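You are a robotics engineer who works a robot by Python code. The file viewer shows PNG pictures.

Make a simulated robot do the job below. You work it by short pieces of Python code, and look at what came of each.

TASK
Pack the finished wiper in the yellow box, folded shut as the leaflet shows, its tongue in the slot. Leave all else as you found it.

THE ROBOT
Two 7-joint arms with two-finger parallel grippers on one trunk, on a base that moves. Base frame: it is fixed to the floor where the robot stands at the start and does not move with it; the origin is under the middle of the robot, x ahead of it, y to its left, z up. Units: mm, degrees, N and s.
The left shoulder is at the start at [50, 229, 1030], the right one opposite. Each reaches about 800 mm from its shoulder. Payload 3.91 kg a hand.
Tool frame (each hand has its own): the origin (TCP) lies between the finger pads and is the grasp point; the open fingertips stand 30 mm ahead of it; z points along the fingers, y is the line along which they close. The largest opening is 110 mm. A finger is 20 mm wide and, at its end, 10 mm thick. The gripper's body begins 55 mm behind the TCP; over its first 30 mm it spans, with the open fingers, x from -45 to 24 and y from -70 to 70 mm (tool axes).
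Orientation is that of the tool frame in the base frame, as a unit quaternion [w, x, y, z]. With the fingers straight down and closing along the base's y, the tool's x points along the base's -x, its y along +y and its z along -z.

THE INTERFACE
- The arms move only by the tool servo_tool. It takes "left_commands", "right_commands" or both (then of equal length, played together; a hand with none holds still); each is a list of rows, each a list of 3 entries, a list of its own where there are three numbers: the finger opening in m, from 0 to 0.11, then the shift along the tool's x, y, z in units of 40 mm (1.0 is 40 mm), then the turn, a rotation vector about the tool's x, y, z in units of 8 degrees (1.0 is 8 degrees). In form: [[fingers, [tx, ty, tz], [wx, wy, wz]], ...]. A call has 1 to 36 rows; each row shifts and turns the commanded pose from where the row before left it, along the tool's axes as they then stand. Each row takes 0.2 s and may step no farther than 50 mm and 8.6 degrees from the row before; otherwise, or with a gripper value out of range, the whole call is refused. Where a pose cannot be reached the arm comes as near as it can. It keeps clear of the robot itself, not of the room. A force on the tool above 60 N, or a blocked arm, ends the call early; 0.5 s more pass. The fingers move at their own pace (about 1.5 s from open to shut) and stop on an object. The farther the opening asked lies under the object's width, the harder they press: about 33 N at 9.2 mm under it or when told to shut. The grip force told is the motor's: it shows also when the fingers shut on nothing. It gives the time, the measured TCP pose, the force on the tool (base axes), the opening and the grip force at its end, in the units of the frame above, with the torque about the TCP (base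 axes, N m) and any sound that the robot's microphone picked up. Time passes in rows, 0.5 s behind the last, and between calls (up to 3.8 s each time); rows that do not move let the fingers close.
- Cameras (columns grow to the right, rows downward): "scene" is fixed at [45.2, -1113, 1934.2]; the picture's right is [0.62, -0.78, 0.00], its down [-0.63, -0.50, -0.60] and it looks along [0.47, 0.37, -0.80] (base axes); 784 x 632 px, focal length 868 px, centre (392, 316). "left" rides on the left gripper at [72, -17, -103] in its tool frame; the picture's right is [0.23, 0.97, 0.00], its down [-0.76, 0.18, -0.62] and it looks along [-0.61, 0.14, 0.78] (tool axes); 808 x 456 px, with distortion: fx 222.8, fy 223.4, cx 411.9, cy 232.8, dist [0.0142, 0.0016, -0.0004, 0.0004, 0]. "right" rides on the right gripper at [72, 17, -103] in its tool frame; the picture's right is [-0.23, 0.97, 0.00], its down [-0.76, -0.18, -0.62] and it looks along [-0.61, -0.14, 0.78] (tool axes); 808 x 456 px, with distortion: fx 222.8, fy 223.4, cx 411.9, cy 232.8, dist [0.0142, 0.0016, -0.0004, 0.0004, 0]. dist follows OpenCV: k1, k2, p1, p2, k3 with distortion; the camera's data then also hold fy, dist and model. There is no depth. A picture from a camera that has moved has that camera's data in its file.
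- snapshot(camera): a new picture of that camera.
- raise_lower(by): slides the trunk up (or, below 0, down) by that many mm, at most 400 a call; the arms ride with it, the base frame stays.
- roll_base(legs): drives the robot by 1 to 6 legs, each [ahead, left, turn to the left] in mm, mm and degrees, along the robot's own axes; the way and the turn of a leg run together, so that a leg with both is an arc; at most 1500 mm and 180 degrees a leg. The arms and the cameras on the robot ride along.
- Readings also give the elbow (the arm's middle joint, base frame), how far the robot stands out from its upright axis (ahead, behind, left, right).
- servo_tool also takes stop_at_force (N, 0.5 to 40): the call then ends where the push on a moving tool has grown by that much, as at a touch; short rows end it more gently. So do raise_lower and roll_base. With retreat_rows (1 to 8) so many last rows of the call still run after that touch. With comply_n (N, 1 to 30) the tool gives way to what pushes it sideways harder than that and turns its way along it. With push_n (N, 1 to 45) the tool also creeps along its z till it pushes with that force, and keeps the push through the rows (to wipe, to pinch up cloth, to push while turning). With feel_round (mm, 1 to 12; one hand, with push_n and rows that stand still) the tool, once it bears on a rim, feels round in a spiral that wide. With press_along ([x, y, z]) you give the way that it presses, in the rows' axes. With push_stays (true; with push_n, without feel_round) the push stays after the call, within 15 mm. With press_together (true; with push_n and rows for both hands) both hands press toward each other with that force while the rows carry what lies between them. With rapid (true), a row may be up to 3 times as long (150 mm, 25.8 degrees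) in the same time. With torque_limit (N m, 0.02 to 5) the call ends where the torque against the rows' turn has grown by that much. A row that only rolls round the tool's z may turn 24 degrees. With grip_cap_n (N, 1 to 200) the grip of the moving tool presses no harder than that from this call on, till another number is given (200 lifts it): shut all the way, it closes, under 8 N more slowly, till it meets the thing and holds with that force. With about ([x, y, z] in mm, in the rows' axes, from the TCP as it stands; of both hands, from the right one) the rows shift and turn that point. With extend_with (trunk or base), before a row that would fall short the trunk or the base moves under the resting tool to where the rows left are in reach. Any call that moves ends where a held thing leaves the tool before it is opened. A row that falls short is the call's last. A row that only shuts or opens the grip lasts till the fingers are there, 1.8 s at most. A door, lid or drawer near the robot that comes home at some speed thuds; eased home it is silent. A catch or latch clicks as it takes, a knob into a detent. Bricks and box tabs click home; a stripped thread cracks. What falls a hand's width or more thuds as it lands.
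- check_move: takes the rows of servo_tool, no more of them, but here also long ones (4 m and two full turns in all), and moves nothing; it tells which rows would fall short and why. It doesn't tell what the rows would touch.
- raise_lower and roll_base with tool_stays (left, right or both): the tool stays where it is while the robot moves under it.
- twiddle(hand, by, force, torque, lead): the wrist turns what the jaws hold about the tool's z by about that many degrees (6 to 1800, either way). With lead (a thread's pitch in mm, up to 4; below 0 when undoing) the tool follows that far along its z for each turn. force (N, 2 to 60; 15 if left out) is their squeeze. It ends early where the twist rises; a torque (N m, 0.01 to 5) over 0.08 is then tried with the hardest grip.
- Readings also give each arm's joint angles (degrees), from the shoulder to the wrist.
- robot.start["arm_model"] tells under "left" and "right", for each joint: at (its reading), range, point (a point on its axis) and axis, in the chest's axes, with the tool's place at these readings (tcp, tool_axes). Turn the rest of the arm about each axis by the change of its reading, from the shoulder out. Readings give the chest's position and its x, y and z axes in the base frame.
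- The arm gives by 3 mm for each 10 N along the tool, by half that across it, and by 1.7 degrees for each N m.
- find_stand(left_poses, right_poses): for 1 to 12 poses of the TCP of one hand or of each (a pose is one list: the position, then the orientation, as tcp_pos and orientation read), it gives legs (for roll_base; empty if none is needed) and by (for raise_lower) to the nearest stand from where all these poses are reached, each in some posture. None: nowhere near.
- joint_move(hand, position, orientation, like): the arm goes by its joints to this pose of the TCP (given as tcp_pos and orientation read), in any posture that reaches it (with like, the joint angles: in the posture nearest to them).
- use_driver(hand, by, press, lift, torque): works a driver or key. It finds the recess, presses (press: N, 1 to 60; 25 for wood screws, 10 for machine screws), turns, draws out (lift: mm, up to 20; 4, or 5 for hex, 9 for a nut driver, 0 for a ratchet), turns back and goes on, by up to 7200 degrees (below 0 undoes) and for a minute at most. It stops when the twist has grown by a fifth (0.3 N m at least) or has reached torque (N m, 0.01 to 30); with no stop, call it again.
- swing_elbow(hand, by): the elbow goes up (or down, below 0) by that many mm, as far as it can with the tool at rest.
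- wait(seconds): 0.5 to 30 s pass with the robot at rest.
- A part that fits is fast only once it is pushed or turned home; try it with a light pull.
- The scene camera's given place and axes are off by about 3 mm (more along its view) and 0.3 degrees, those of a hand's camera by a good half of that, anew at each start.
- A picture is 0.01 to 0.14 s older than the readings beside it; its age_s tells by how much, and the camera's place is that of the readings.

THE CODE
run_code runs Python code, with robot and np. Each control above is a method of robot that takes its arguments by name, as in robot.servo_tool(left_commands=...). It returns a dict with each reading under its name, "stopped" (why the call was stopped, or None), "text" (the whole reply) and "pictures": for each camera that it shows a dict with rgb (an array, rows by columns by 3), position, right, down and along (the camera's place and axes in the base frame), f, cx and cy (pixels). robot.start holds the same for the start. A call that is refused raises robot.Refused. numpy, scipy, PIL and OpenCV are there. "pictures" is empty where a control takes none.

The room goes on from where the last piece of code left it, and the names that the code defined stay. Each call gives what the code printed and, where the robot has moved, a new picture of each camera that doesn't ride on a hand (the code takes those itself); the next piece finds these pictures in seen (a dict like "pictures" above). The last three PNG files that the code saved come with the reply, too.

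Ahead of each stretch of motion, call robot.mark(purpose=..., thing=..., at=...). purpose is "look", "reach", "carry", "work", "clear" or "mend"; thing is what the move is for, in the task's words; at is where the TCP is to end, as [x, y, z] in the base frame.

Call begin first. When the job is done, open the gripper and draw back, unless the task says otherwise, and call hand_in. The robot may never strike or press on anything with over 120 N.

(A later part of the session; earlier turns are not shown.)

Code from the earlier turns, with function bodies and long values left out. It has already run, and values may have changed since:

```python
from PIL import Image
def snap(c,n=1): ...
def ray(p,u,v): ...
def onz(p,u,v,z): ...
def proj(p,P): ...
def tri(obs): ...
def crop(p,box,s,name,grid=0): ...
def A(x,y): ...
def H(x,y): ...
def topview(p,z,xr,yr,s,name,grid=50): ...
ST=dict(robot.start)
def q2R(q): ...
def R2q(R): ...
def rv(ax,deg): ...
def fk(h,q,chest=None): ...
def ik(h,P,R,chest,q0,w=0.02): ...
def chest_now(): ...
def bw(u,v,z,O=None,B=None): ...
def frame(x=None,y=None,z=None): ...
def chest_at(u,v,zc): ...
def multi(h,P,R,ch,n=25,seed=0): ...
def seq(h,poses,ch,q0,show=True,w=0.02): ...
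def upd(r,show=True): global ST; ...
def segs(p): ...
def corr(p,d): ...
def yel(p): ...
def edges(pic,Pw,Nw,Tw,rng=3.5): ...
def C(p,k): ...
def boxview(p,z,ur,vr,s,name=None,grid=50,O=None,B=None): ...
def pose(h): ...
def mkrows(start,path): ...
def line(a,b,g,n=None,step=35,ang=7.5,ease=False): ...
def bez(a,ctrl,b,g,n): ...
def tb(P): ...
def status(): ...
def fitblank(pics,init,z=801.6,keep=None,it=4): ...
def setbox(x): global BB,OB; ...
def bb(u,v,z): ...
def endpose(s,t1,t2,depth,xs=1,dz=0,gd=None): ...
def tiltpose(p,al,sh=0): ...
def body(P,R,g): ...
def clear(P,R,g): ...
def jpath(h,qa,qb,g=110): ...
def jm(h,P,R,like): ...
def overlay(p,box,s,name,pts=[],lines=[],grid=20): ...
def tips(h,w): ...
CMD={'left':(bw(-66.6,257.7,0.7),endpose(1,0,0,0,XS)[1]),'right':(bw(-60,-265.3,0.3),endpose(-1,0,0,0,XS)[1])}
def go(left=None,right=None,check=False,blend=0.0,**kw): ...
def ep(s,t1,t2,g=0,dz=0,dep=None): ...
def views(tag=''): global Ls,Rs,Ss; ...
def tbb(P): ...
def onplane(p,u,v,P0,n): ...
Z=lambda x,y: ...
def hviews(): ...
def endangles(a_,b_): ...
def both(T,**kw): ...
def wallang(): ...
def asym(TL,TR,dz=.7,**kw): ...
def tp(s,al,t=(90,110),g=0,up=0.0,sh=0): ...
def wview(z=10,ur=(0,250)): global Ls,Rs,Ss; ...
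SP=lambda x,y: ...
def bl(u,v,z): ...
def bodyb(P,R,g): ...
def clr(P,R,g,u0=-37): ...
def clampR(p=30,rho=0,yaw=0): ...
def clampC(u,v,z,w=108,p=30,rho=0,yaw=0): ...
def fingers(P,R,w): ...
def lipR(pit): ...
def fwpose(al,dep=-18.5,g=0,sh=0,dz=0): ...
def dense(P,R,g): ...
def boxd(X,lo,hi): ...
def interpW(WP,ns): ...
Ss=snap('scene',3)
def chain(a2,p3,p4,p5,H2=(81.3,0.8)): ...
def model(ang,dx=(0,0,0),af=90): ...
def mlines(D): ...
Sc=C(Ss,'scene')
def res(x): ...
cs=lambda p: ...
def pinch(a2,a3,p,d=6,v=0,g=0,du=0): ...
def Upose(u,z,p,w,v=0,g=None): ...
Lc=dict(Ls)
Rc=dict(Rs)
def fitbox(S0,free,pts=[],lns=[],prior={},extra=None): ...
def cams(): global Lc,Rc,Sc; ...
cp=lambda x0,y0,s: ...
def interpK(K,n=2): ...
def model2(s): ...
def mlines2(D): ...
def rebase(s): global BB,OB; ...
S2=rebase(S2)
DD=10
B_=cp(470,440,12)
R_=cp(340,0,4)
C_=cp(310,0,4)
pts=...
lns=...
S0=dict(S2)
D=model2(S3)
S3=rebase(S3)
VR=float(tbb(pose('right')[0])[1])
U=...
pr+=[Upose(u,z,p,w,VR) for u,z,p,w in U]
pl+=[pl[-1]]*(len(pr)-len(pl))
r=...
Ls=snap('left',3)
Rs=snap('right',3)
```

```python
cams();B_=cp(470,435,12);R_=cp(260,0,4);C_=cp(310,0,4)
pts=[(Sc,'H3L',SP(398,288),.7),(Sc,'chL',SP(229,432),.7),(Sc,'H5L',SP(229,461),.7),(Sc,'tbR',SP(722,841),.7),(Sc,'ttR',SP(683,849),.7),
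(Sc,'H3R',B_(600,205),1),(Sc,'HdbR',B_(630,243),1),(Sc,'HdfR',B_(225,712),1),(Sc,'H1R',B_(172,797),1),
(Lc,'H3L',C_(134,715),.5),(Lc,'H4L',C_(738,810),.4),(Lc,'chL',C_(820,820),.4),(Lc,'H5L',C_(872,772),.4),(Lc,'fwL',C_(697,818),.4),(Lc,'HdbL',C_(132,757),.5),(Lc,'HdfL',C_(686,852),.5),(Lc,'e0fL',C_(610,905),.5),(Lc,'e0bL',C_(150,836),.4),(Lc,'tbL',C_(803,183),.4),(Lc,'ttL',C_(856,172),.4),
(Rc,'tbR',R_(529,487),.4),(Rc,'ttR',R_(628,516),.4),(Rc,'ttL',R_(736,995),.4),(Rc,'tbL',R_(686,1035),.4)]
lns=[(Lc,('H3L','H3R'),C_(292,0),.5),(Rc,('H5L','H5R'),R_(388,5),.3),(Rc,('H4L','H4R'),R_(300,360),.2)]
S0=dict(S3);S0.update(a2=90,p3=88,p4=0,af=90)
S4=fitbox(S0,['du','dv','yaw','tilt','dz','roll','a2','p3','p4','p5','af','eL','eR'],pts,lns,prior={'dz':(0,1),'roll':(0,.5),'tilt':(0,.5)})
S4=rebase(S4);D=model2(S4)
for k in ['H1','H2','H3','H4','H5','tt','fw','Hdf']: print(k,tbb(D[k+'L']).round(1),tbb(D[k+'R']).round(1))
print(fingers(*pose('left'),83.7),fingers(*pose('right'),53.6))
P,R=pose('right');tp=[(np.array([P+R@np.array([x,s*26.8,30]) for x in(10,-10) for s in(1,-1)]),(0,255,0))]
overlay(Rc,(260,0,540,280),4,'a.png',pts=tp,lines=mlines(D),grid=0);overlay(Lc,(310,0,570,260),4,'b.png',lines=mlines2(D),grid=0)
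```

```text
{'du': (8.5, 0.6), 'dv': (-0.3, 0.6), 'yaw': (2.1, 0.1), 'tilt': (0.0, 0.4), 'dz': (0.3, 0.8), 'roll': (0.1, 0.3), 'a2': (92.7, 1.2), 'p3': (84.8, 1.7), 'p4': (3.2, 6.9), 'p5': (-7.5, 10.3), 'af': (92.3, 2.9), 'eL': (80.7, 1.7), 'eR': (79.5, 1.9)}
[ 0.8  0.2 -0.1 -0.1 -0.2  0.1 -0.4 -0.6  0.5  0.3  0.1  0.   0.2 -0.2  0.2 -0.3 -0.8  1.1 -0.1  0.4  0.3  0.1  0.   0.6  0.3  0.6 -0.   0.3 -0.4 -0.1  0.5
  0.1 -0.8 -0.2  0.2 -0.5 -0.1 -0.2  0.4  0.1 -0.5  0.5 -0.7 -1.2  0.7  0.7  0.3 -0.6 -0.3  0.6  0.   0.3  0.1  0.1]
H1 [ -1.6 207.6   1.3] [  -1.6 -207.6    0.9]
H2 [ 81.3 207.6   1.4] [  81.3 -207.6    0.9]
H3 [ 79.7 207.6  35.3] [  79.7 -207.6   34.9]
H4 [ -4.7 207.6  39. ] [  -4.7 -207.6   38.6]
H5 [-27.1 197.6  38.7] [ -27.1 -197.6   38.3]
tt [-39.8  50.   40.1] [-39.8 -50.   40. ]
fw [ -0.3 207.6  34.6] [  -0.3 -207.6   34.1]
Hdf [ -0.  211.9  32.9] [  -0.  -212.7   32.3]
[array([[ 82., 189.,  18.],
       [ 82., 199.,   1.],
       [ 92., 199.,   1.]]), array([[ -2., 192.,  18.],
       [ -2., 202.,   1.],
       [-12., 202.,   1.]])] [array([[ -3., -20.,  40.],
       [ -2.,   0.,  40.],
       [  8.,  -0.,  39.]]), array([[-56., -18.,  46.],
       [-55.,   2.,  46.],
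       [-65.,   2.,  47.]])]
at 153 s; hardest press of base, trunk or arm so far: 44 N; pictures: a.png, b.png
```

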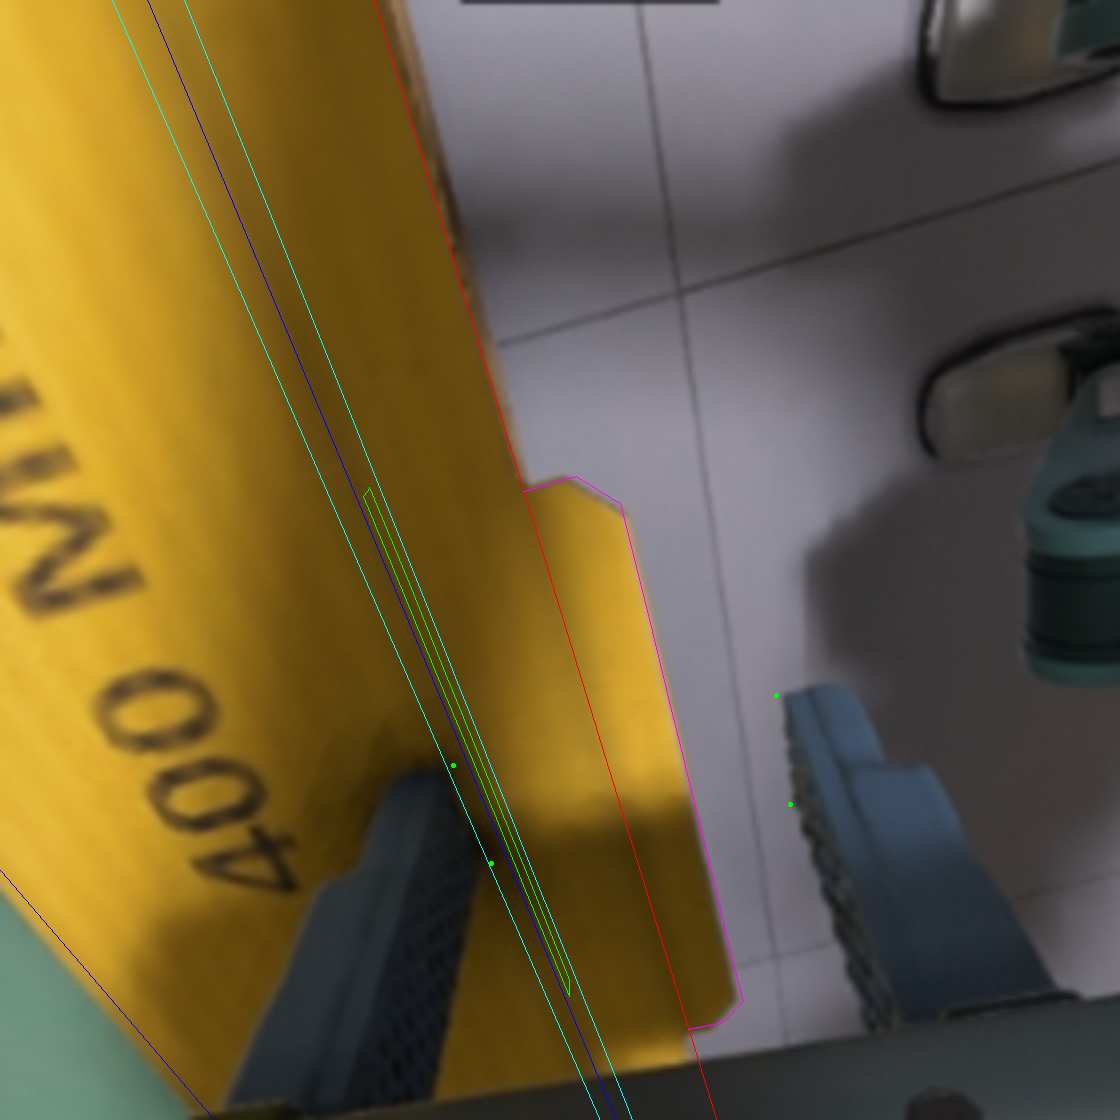

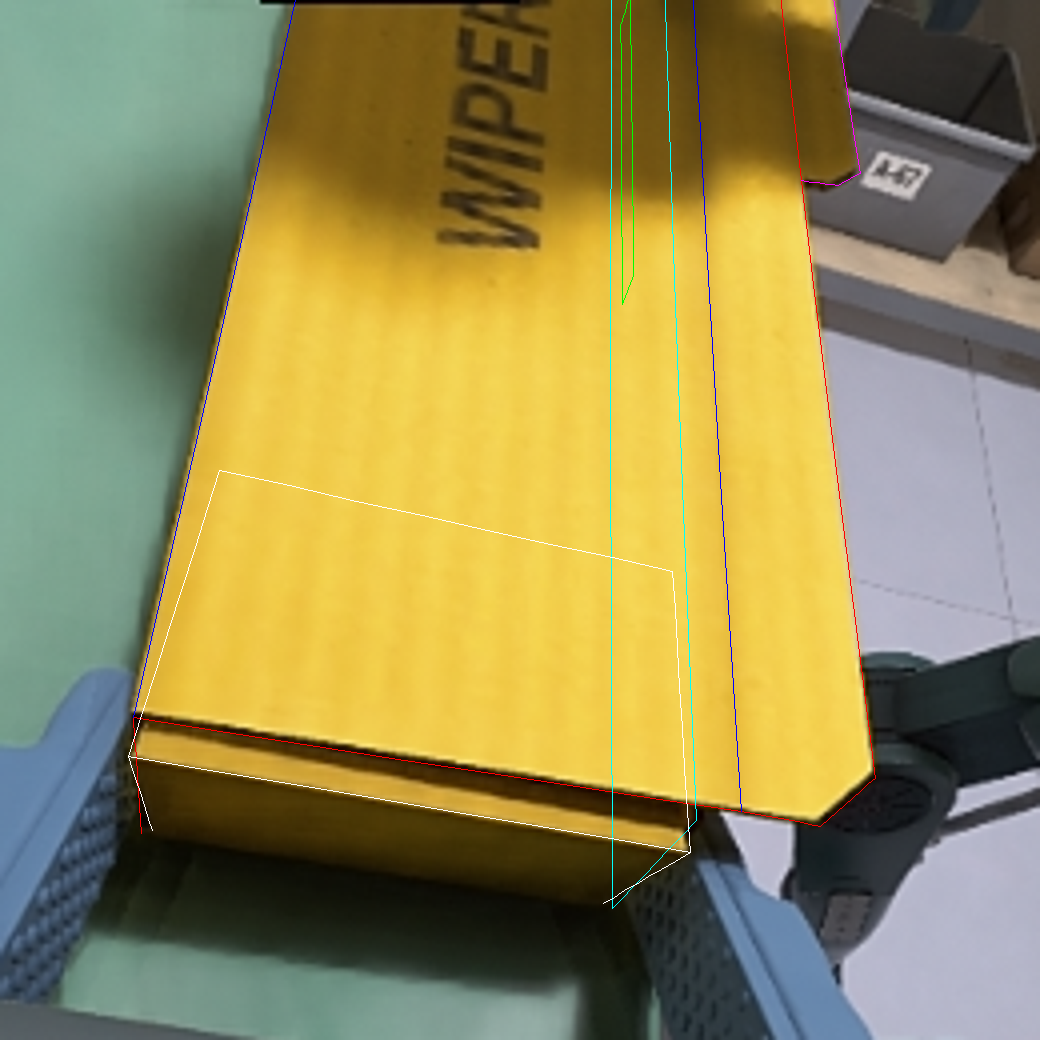

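```python
VR=float(tbb(pose('right')[0])[1]);print(VR)
def Utip(h='right'):
    P,R=pose(h);w=ST[h+'_width'];return tbb(P+R@np.array([0,-w/2,30])).round(1),tbb(P+R@np.array([0,w/2,30])).round(1)
print(Utip())
off=tbb(pose('right')[0])-tbb(CMD['right'][0]);print(off)
UU=-2.5-0.9
pr=[Upose(UU,39.7,96,46,VR),Upose(UU,39.2,96,39,VR),Upose(UU,38.5,96,33.5,VR)]+[Upose(UU,z,96,33.5,VR) for z in(37.5,36.5,35.5,34.5,33.5,32.5)]
robot.mark(purpose='work',thing='lid of the yellow box',at=list(pr[-3][0]))
r=go(right=pr,stop_at_force=7)
print(Utip());views();crop(Rs,(260,0,540,280),4,'a.png')
```

```text
-8.978891465667576
(array([-2.4, -9.7, 40.3]), array([-55.6,  -7.9,  46.1]))
[ 0.84 -0.34  0.34]
stopped: stopped in row 9 (right hand): the force on the tool changed by as much as was asked; the commanded pose now lies on the row's line, as far along as the tool got t 155.8
['hardest press of base, trunk or arm so far: 44 N']
right meas-cmd [0. 0. 0.] [0. 0. 0.]
left uvz [ 22.3 209.1  24.4] F [ 0.2 -0.1 -0.4] M [-0.02 -0.02  0.02] w 83.8 g 3.3 q [  86.   36. -140.   59. -164.  -61.   51.] x [ 0.   -0.5   0.87] z [ 0.01 -0.87 -0.5 ]
right uvz [-24.9 -22.9  69.1] F [-1.5 -0.9  2. ] M [ 0.   -0.01  0.01] w 33.3 g 0.1 q [ 70.  11. -79.  76.  73. -96. -30.] x [ 0.05 -1.    0.04] z [-0.11 -0.04 -0.99]
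(array([-3.3, -9.5, 37.5]), array([-36.4,  -9.4,  41.1]))
at 156 s; hardest press of base, trunk or arm so far: 44 N; pictures: scene, h.png, s.png, a.png
```

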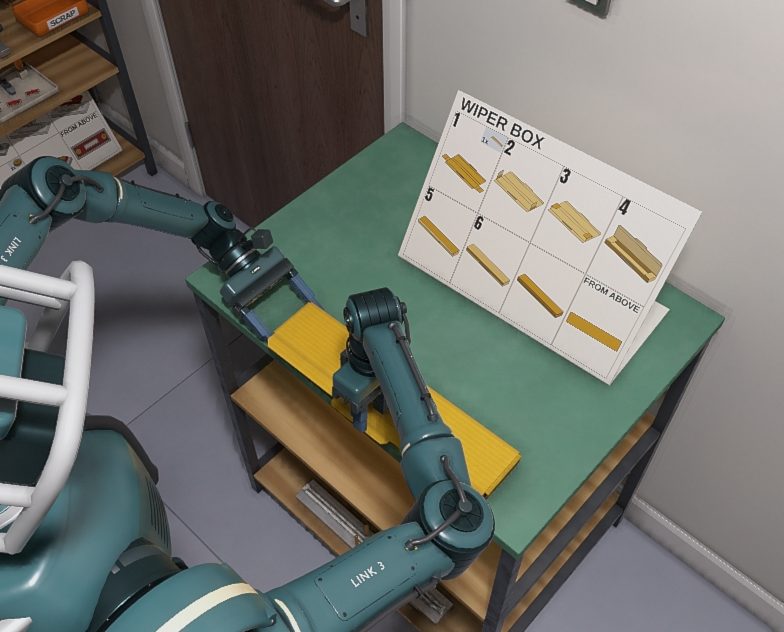

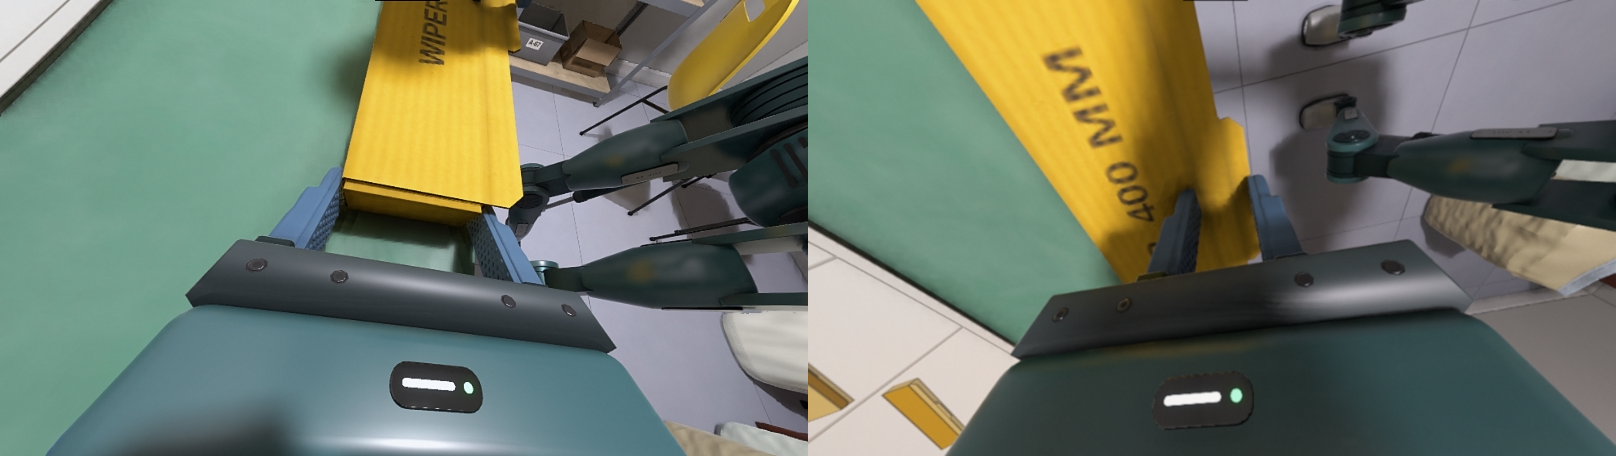

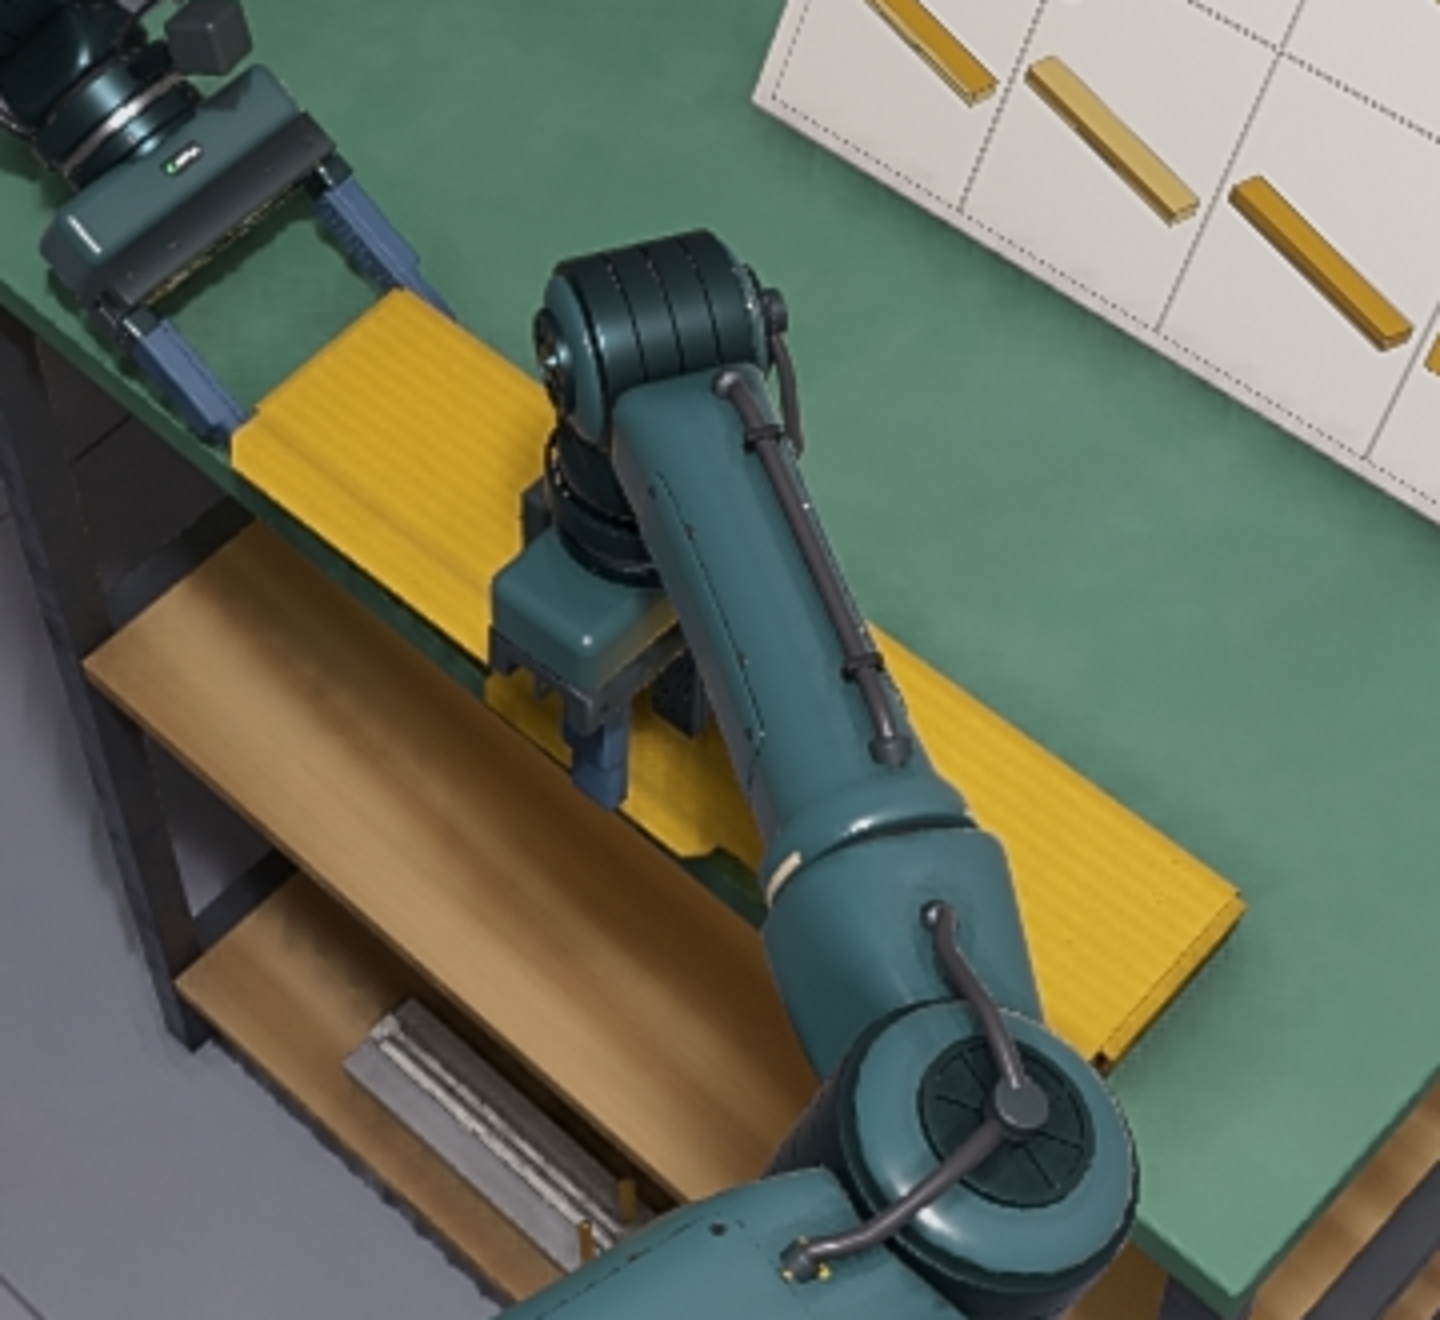

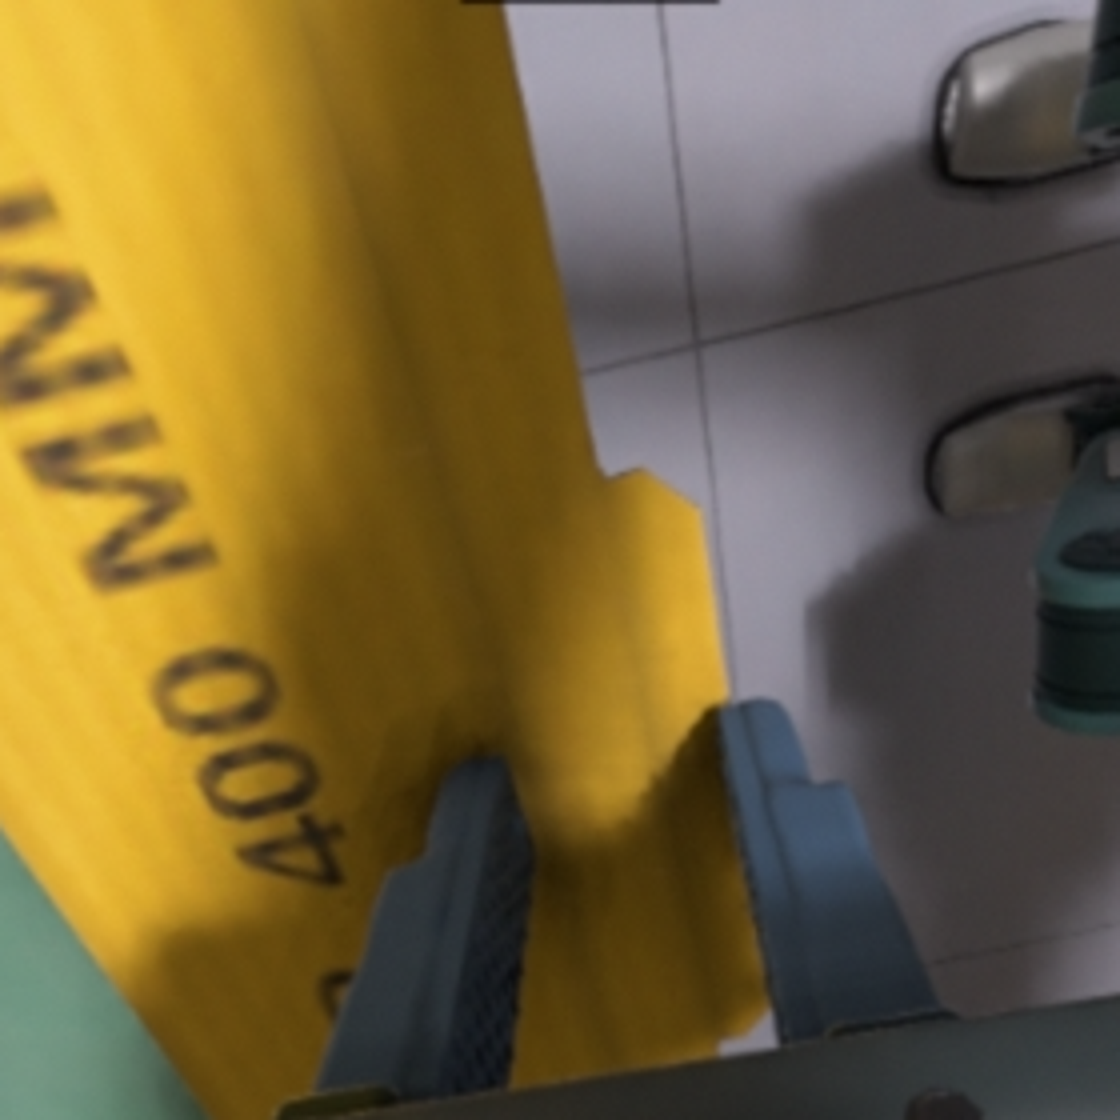

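```python
UU=-3.3
pr=[Upose(UU,z,p,33.5,VR) for p,z in((94,35.8),(90,34.5),(85,34.1),(79,33.9),(73,33.8),(67,33.7),(61,33.6),(57,33.6),(55,33.6))]
robot.mark(purpose='work',thing='tongue of the box lid',at=list(pr[-1][0]))
r=go(right=pr)
print(Utip());views();crop(Rs,(300,0,540,280),4,'a.png');crop(Ls,(420,0,560,240),4,'b.png')
```

```text
stopped: None t 157.8
['hardest press of base, trunk or arm so far: 44 N']
right meas-cmd [-1.1  0.5  1.2] [ 0.3 -0.4  0.3]
left uvz [ 22.4 209.4  24.5] F [0.5 0.4 0.2] M [ 0.04 -0.13  0.14] w 83.8 g 3.6 q [  86.   37. -140.   59. -164.  -61.   51.] x [-0.   -0.5   0.87] z [ 0.02 -0.87 -0.5 ]
right uvz [-43.6 -23.7  49.8] F [-1.3  0.6  5.5] M [0.05 0.   0.01] w 33.9 g 0.6 q [ 64.  20. -92. 107.  28. -86.  -2.] x [ 0.03 -1.    0.02] z [ 0.58 -0.   -0.81]
(array([-4.1, -9.2, 35.2]), array([-31.7,  -9.2,  15.5]))
at 158 s; hardest press of base, trunk or arm so far: 44 N; pictures: scene, s.png, a.png, b.png
```

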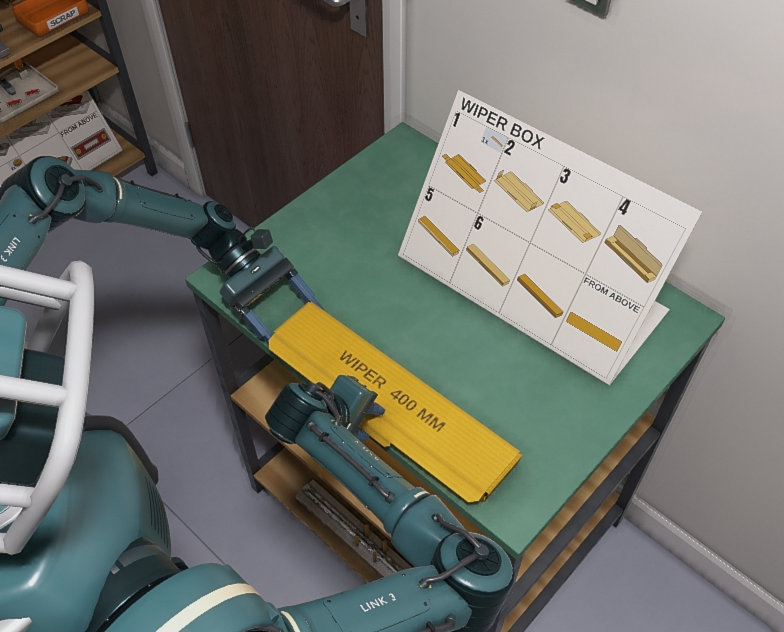

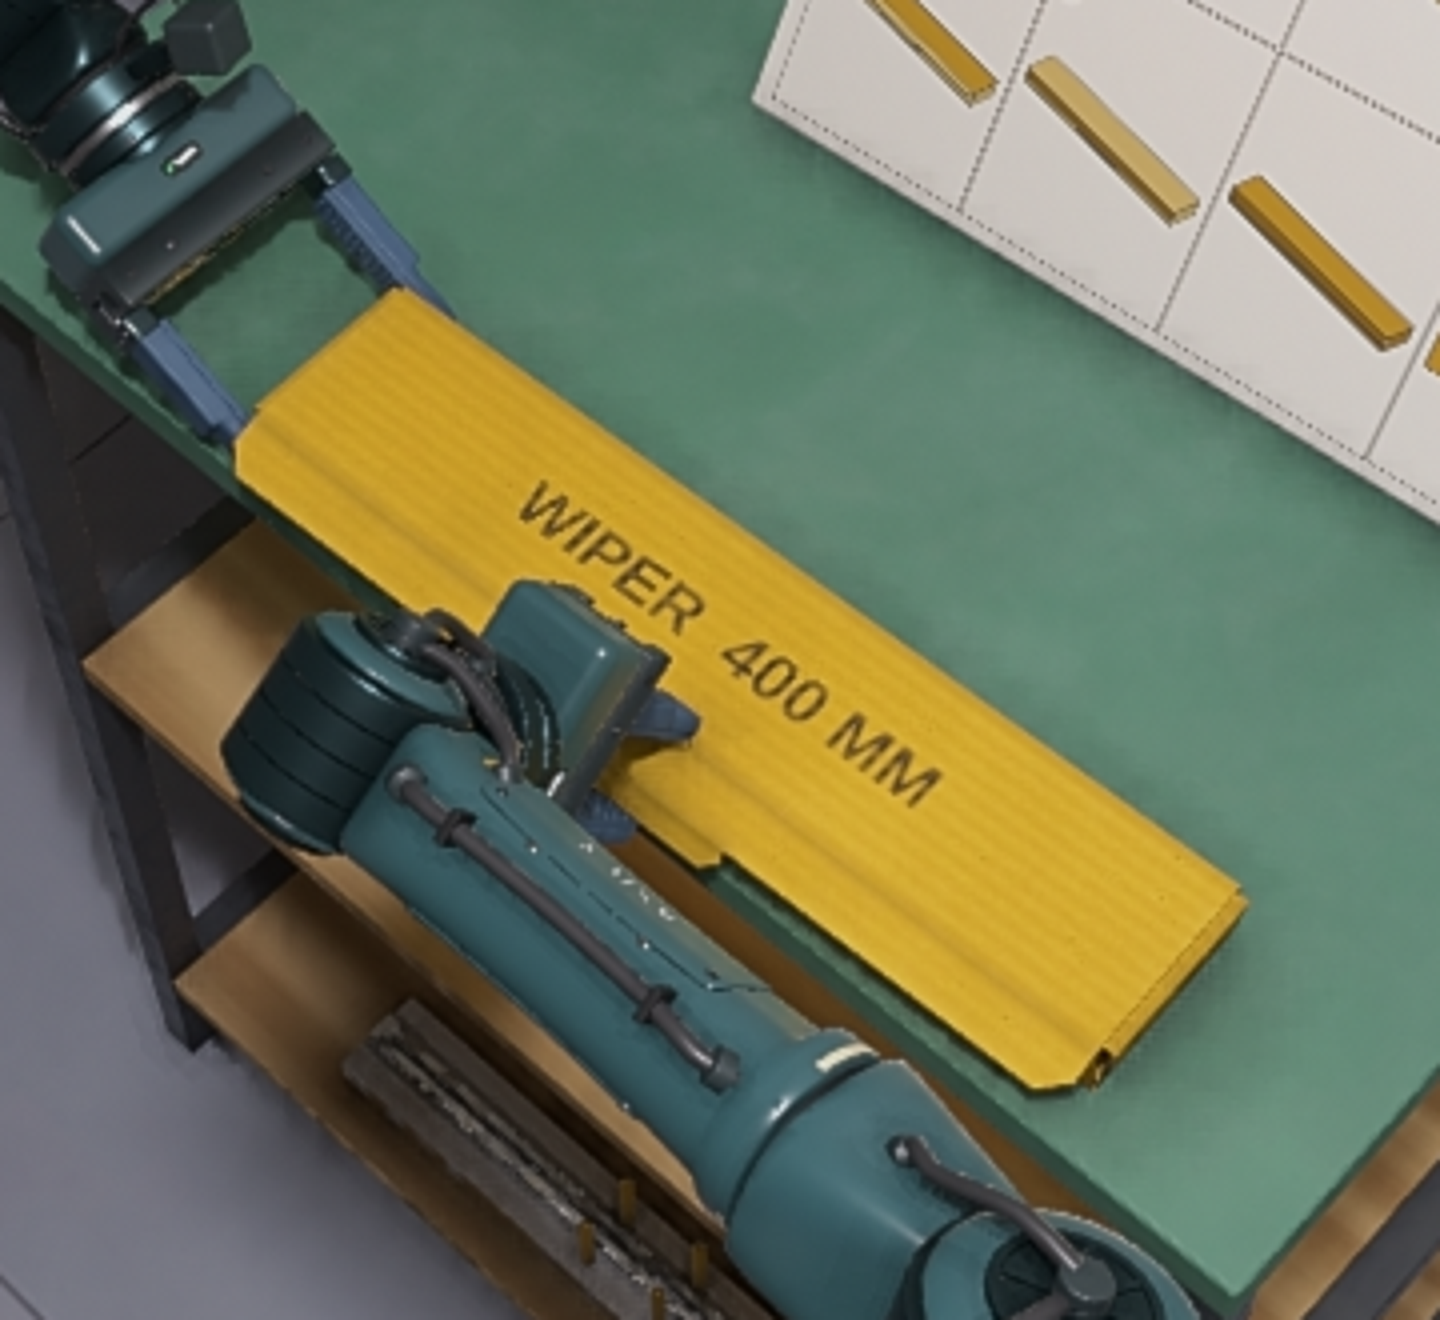

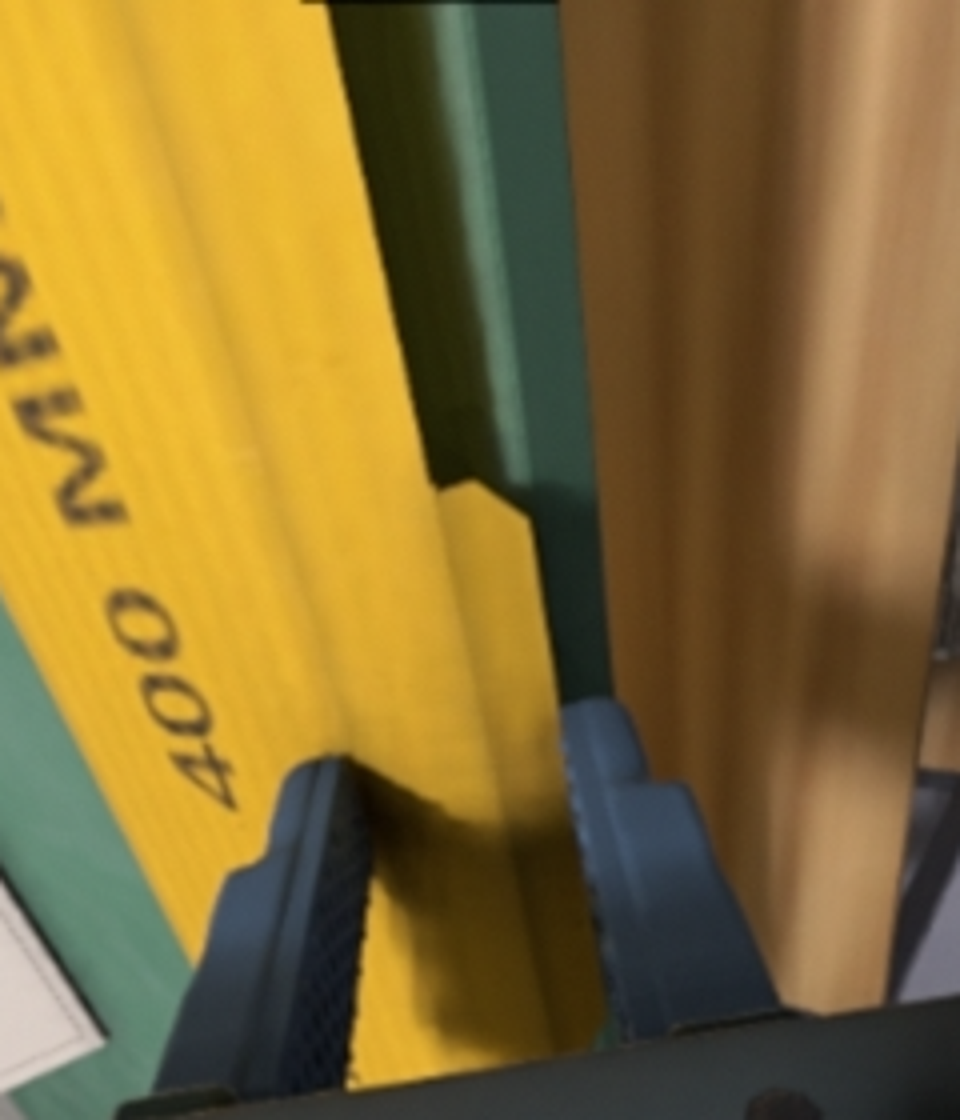

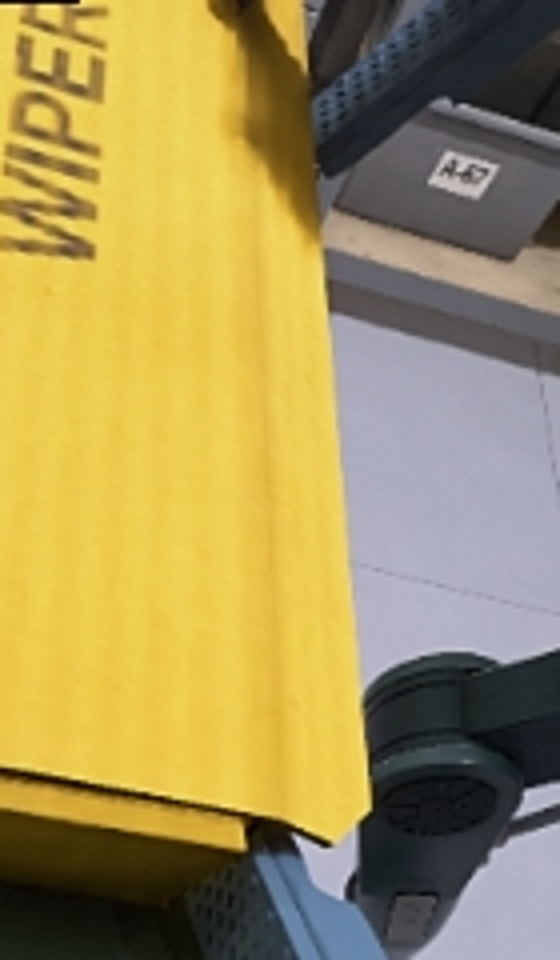

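```python
cams();R_=cp(300,0,4);C_=cp(420,0,4)
pts=[(Sc,'H3L',SP(399,287),.7),(Sc,'chL',SP(236,440),.7),(Sc,'H5L',SP(237,478),.7),(Sc,'tbR',SP(723,852),.7),(Sc,'H5R',SP(1030,1087),.7),(Sc,'chR',SP(1074,1083),.7),(Sc,'H3R',SP(1243,887),.7),(Sc,'H1R',SP(1097,1086),.5),
(Lc,'H4L',C_(275,822),.4),(Lc,'chL',C_(333,845),.4),(Lc,'H5L',C_(372,812),.4),
(Rc,'tbR',R_(435,490),.4),(Rc,'ttR',R_(531,517),.4)]
lns=[(Lc,('H5L','H5R'),C_(325,250),.5),(Lc,('H4L','H4R'),C_(262,300),.3),(Rc,('H5L','H5R'),R_(328,5),.4),(Rc,('H5L','H5R'),R_(540,1000),.3),(Rc,('H4L','H4R'),R_(215,340),.3),(Rc,('H4L','H4R'),R_(335,700),.3),(Rc,('ttL','ttR'),R_(560,700),.4),(Rc,('ttL','ttR'),R_(606,1020),.4)]
S0=dict(S4);S0.update(a2=92,p3=88,p4=18,p5=40,dz=0,roll=0,tilt=0)
S5=fitbox(S0,['du','dv','yaw','dz','a2','p3','p4','p5'],pts,lns,prior={'dz':(0.3,.5),'a2':(92,1),'p3':(88,1)})
D=model2(S5)
for k in ['H1','H3','H4','H5','tt']: print(k,((tbb(D[k+'L'])+tbb(D[k+'R']))/2).round(1))
P,R=pose('right');tp=[(np.array([P+R@np.array([x,s*17,30]) for x in(10,-10) for s in(1,-1)]),(0,255,0))]
overlay(Rc,(300,0,540,280),4,'a.png',pts=tp,lines=mlines(D),grid=0)
```

```text
{'du': (-0.2, 0.8), 'dv': (-0.9, 0.6), 'yaw': (-0.2, 0.2), 'dz': (0.4, 0.5), 'a2': (92.1, 0.8), 'p3': (87.9, 0.8), 'p4': (21.1, 4.8), 'p5': (-0.1, 17.3)}
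[ 1.2  0.4 -0.1  0.4  0.  -0.4  0.2 -0.2  0.9  0.7  0.3  0.4 -0.2  0.7 -0.3  0.8  0.4  0.7  0.2  1.  -0.   0.7 -0.8  0.3 -0.3 -0.   0.1  0.3  0.7 -0.2 -0.3
 -0.1  0.2 -0.6  0.2  0.1 -0.1]
H1 [-1.8 -0.8  1.2]
H3 [79.9 -1.1 35.2]
H4 [-4.6 -0.8 35.2]
H5 [-25.5  -0.7  27.1]
tt [-37.5  -0.6  22.5]
at 158 s; hardest press of base, trunk or arm so far: 44 N; pictures: a.png
```

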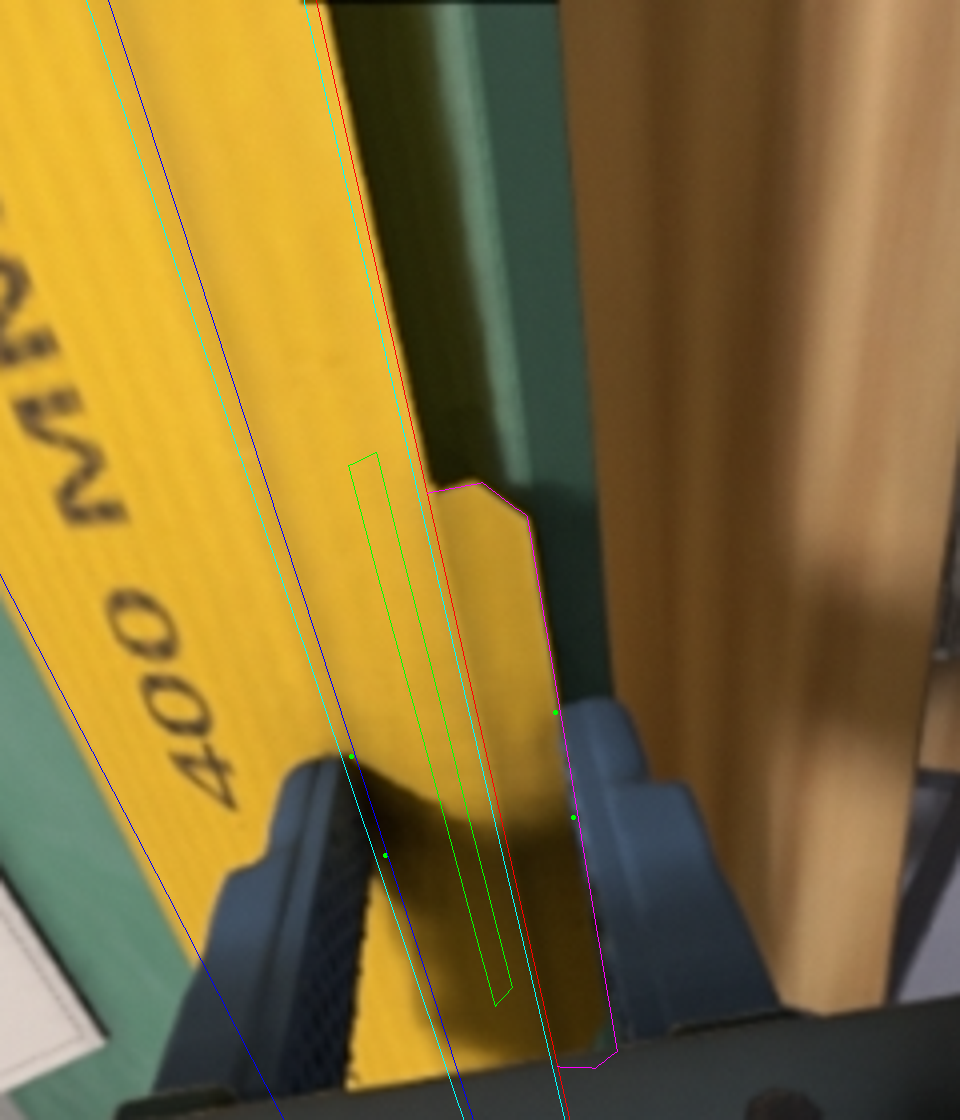

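```python
ims=[]
for p5 in (0,35):
    s=dict(S5);s['p5']=p5;D=model2(s)
    a=overlay(Lc,(470,0,540,70),8,'a.png',lines=mlines(D)[:4],grid=0).copy();b=overlay(Sc,(360,420,410,460),14,'a.png',lines=mlines(D)[:4],grid=0).copy();ims.append((a,b))
im=Image.new('RGB',(1260,1120))
for i,(a,b) in enumerate(ims): im.paste(a,(0,560*i));im.paste(b,(560,560*i))
im.save('a.png')
```

```text
at 158 s; hardest press of base, trunk or arm so far: 44 N; pictures: a.png
```

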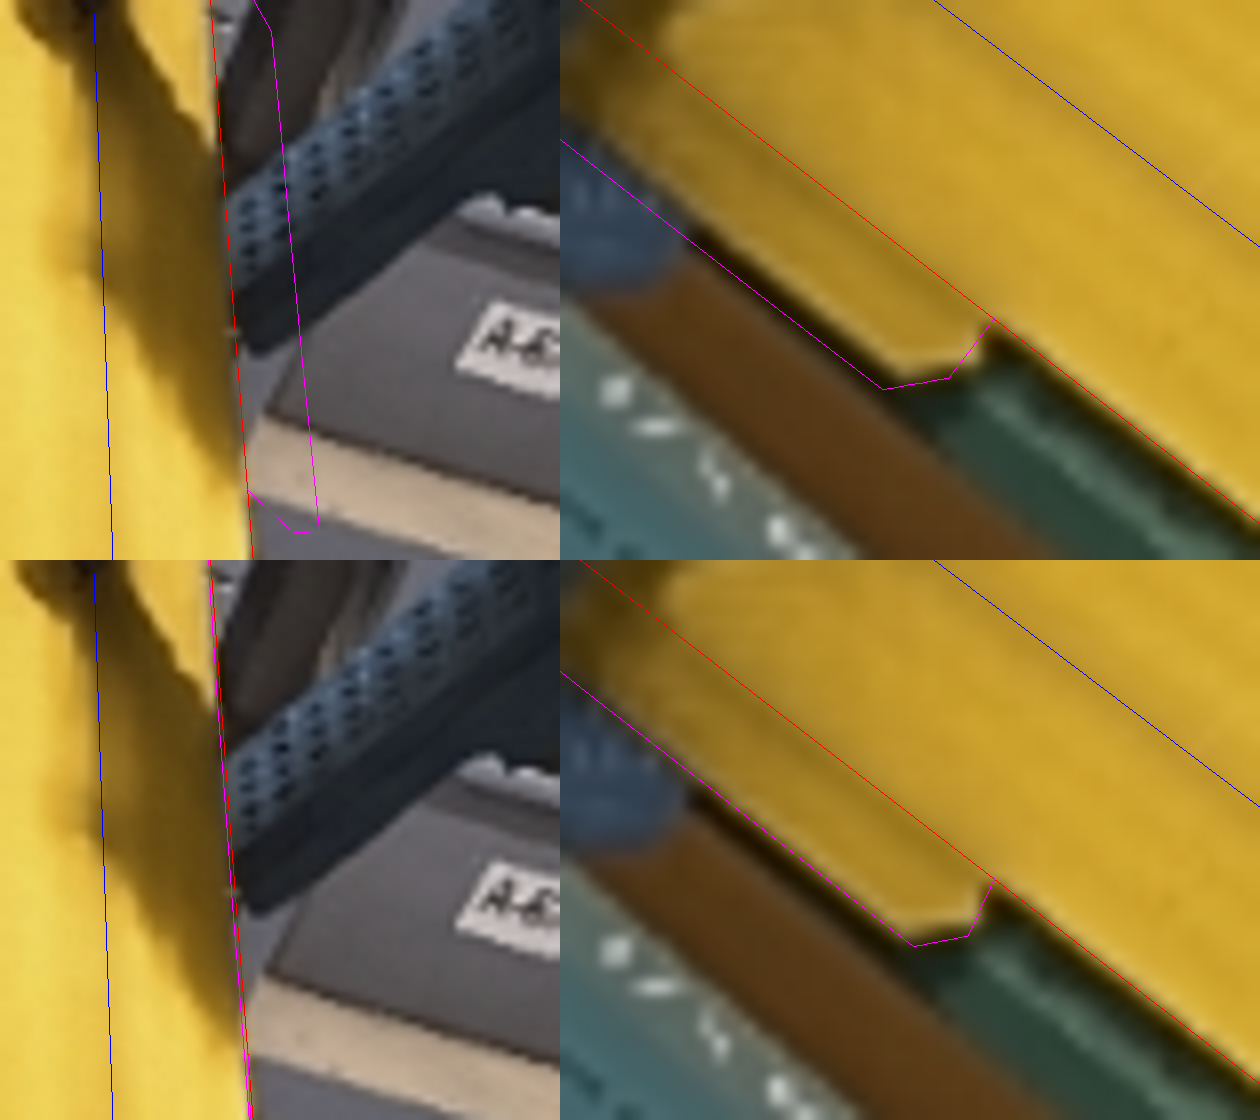

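```python
WPs=[(30,54),(26,51),(22,47),(18,42),(14,37),(10,33),(6,31),(3,30),(3,30),(3,30)]
gs=[33.5,30,26,22,18,14,10,6,6,0]
pr=[Upose(UU,33.7+(0.6 if w<12 else 0),p,w,VR,g) for (w,p),g in zip(WPs,gs)]
robot.mark(purpose='work',thing='tongue of the box lid',at=list(pr[-1][0]))
r=go(right=pr[:4]+[(pr[3][0],pr[3][1],18)])
print(Utip());views();crop(Rs,(300,0,540,280),4,'a.png');crop(Ls,(420,0,560,240),4,'b.png')
```

```text
stopped: None t 159.5
['hardest press of base, trunk or arm so far: 44 N']
right meas-cmd [-1.3 -0.7  1.1] [ 0.2 -0.5  0.2]
left uvz [ 22.8 209.6  24.4] F [1.3 0.5 0.2] M [ 0.03 -0.04  0.25] w 84.0 g 3.9 q [  86.   37. -140.   60. -164.  -61.   51.] x [ 0.   -0.5   0.87] z [ 0.02 -0.87 -0.5 ]
right uvz [-41.2 -24.8  48.2] F [-1.3 -0.2  3.8] M [ 0.05 -0.1  -0.04] w 19.5 g 3.5 q [ 63.  20. -99. 109.  12. -87.   6.] x [ 0.02 -1.    0.02] z [ 0.75  0.   -0.66]
(array([ -4. , -10.5,  35.6]), array([-16.9, -10.5,  21. ]))
at 160 s; hardest press of base, trunk or arm so far: 44 N; pictures: scene, s.png, a.png, b.png
```

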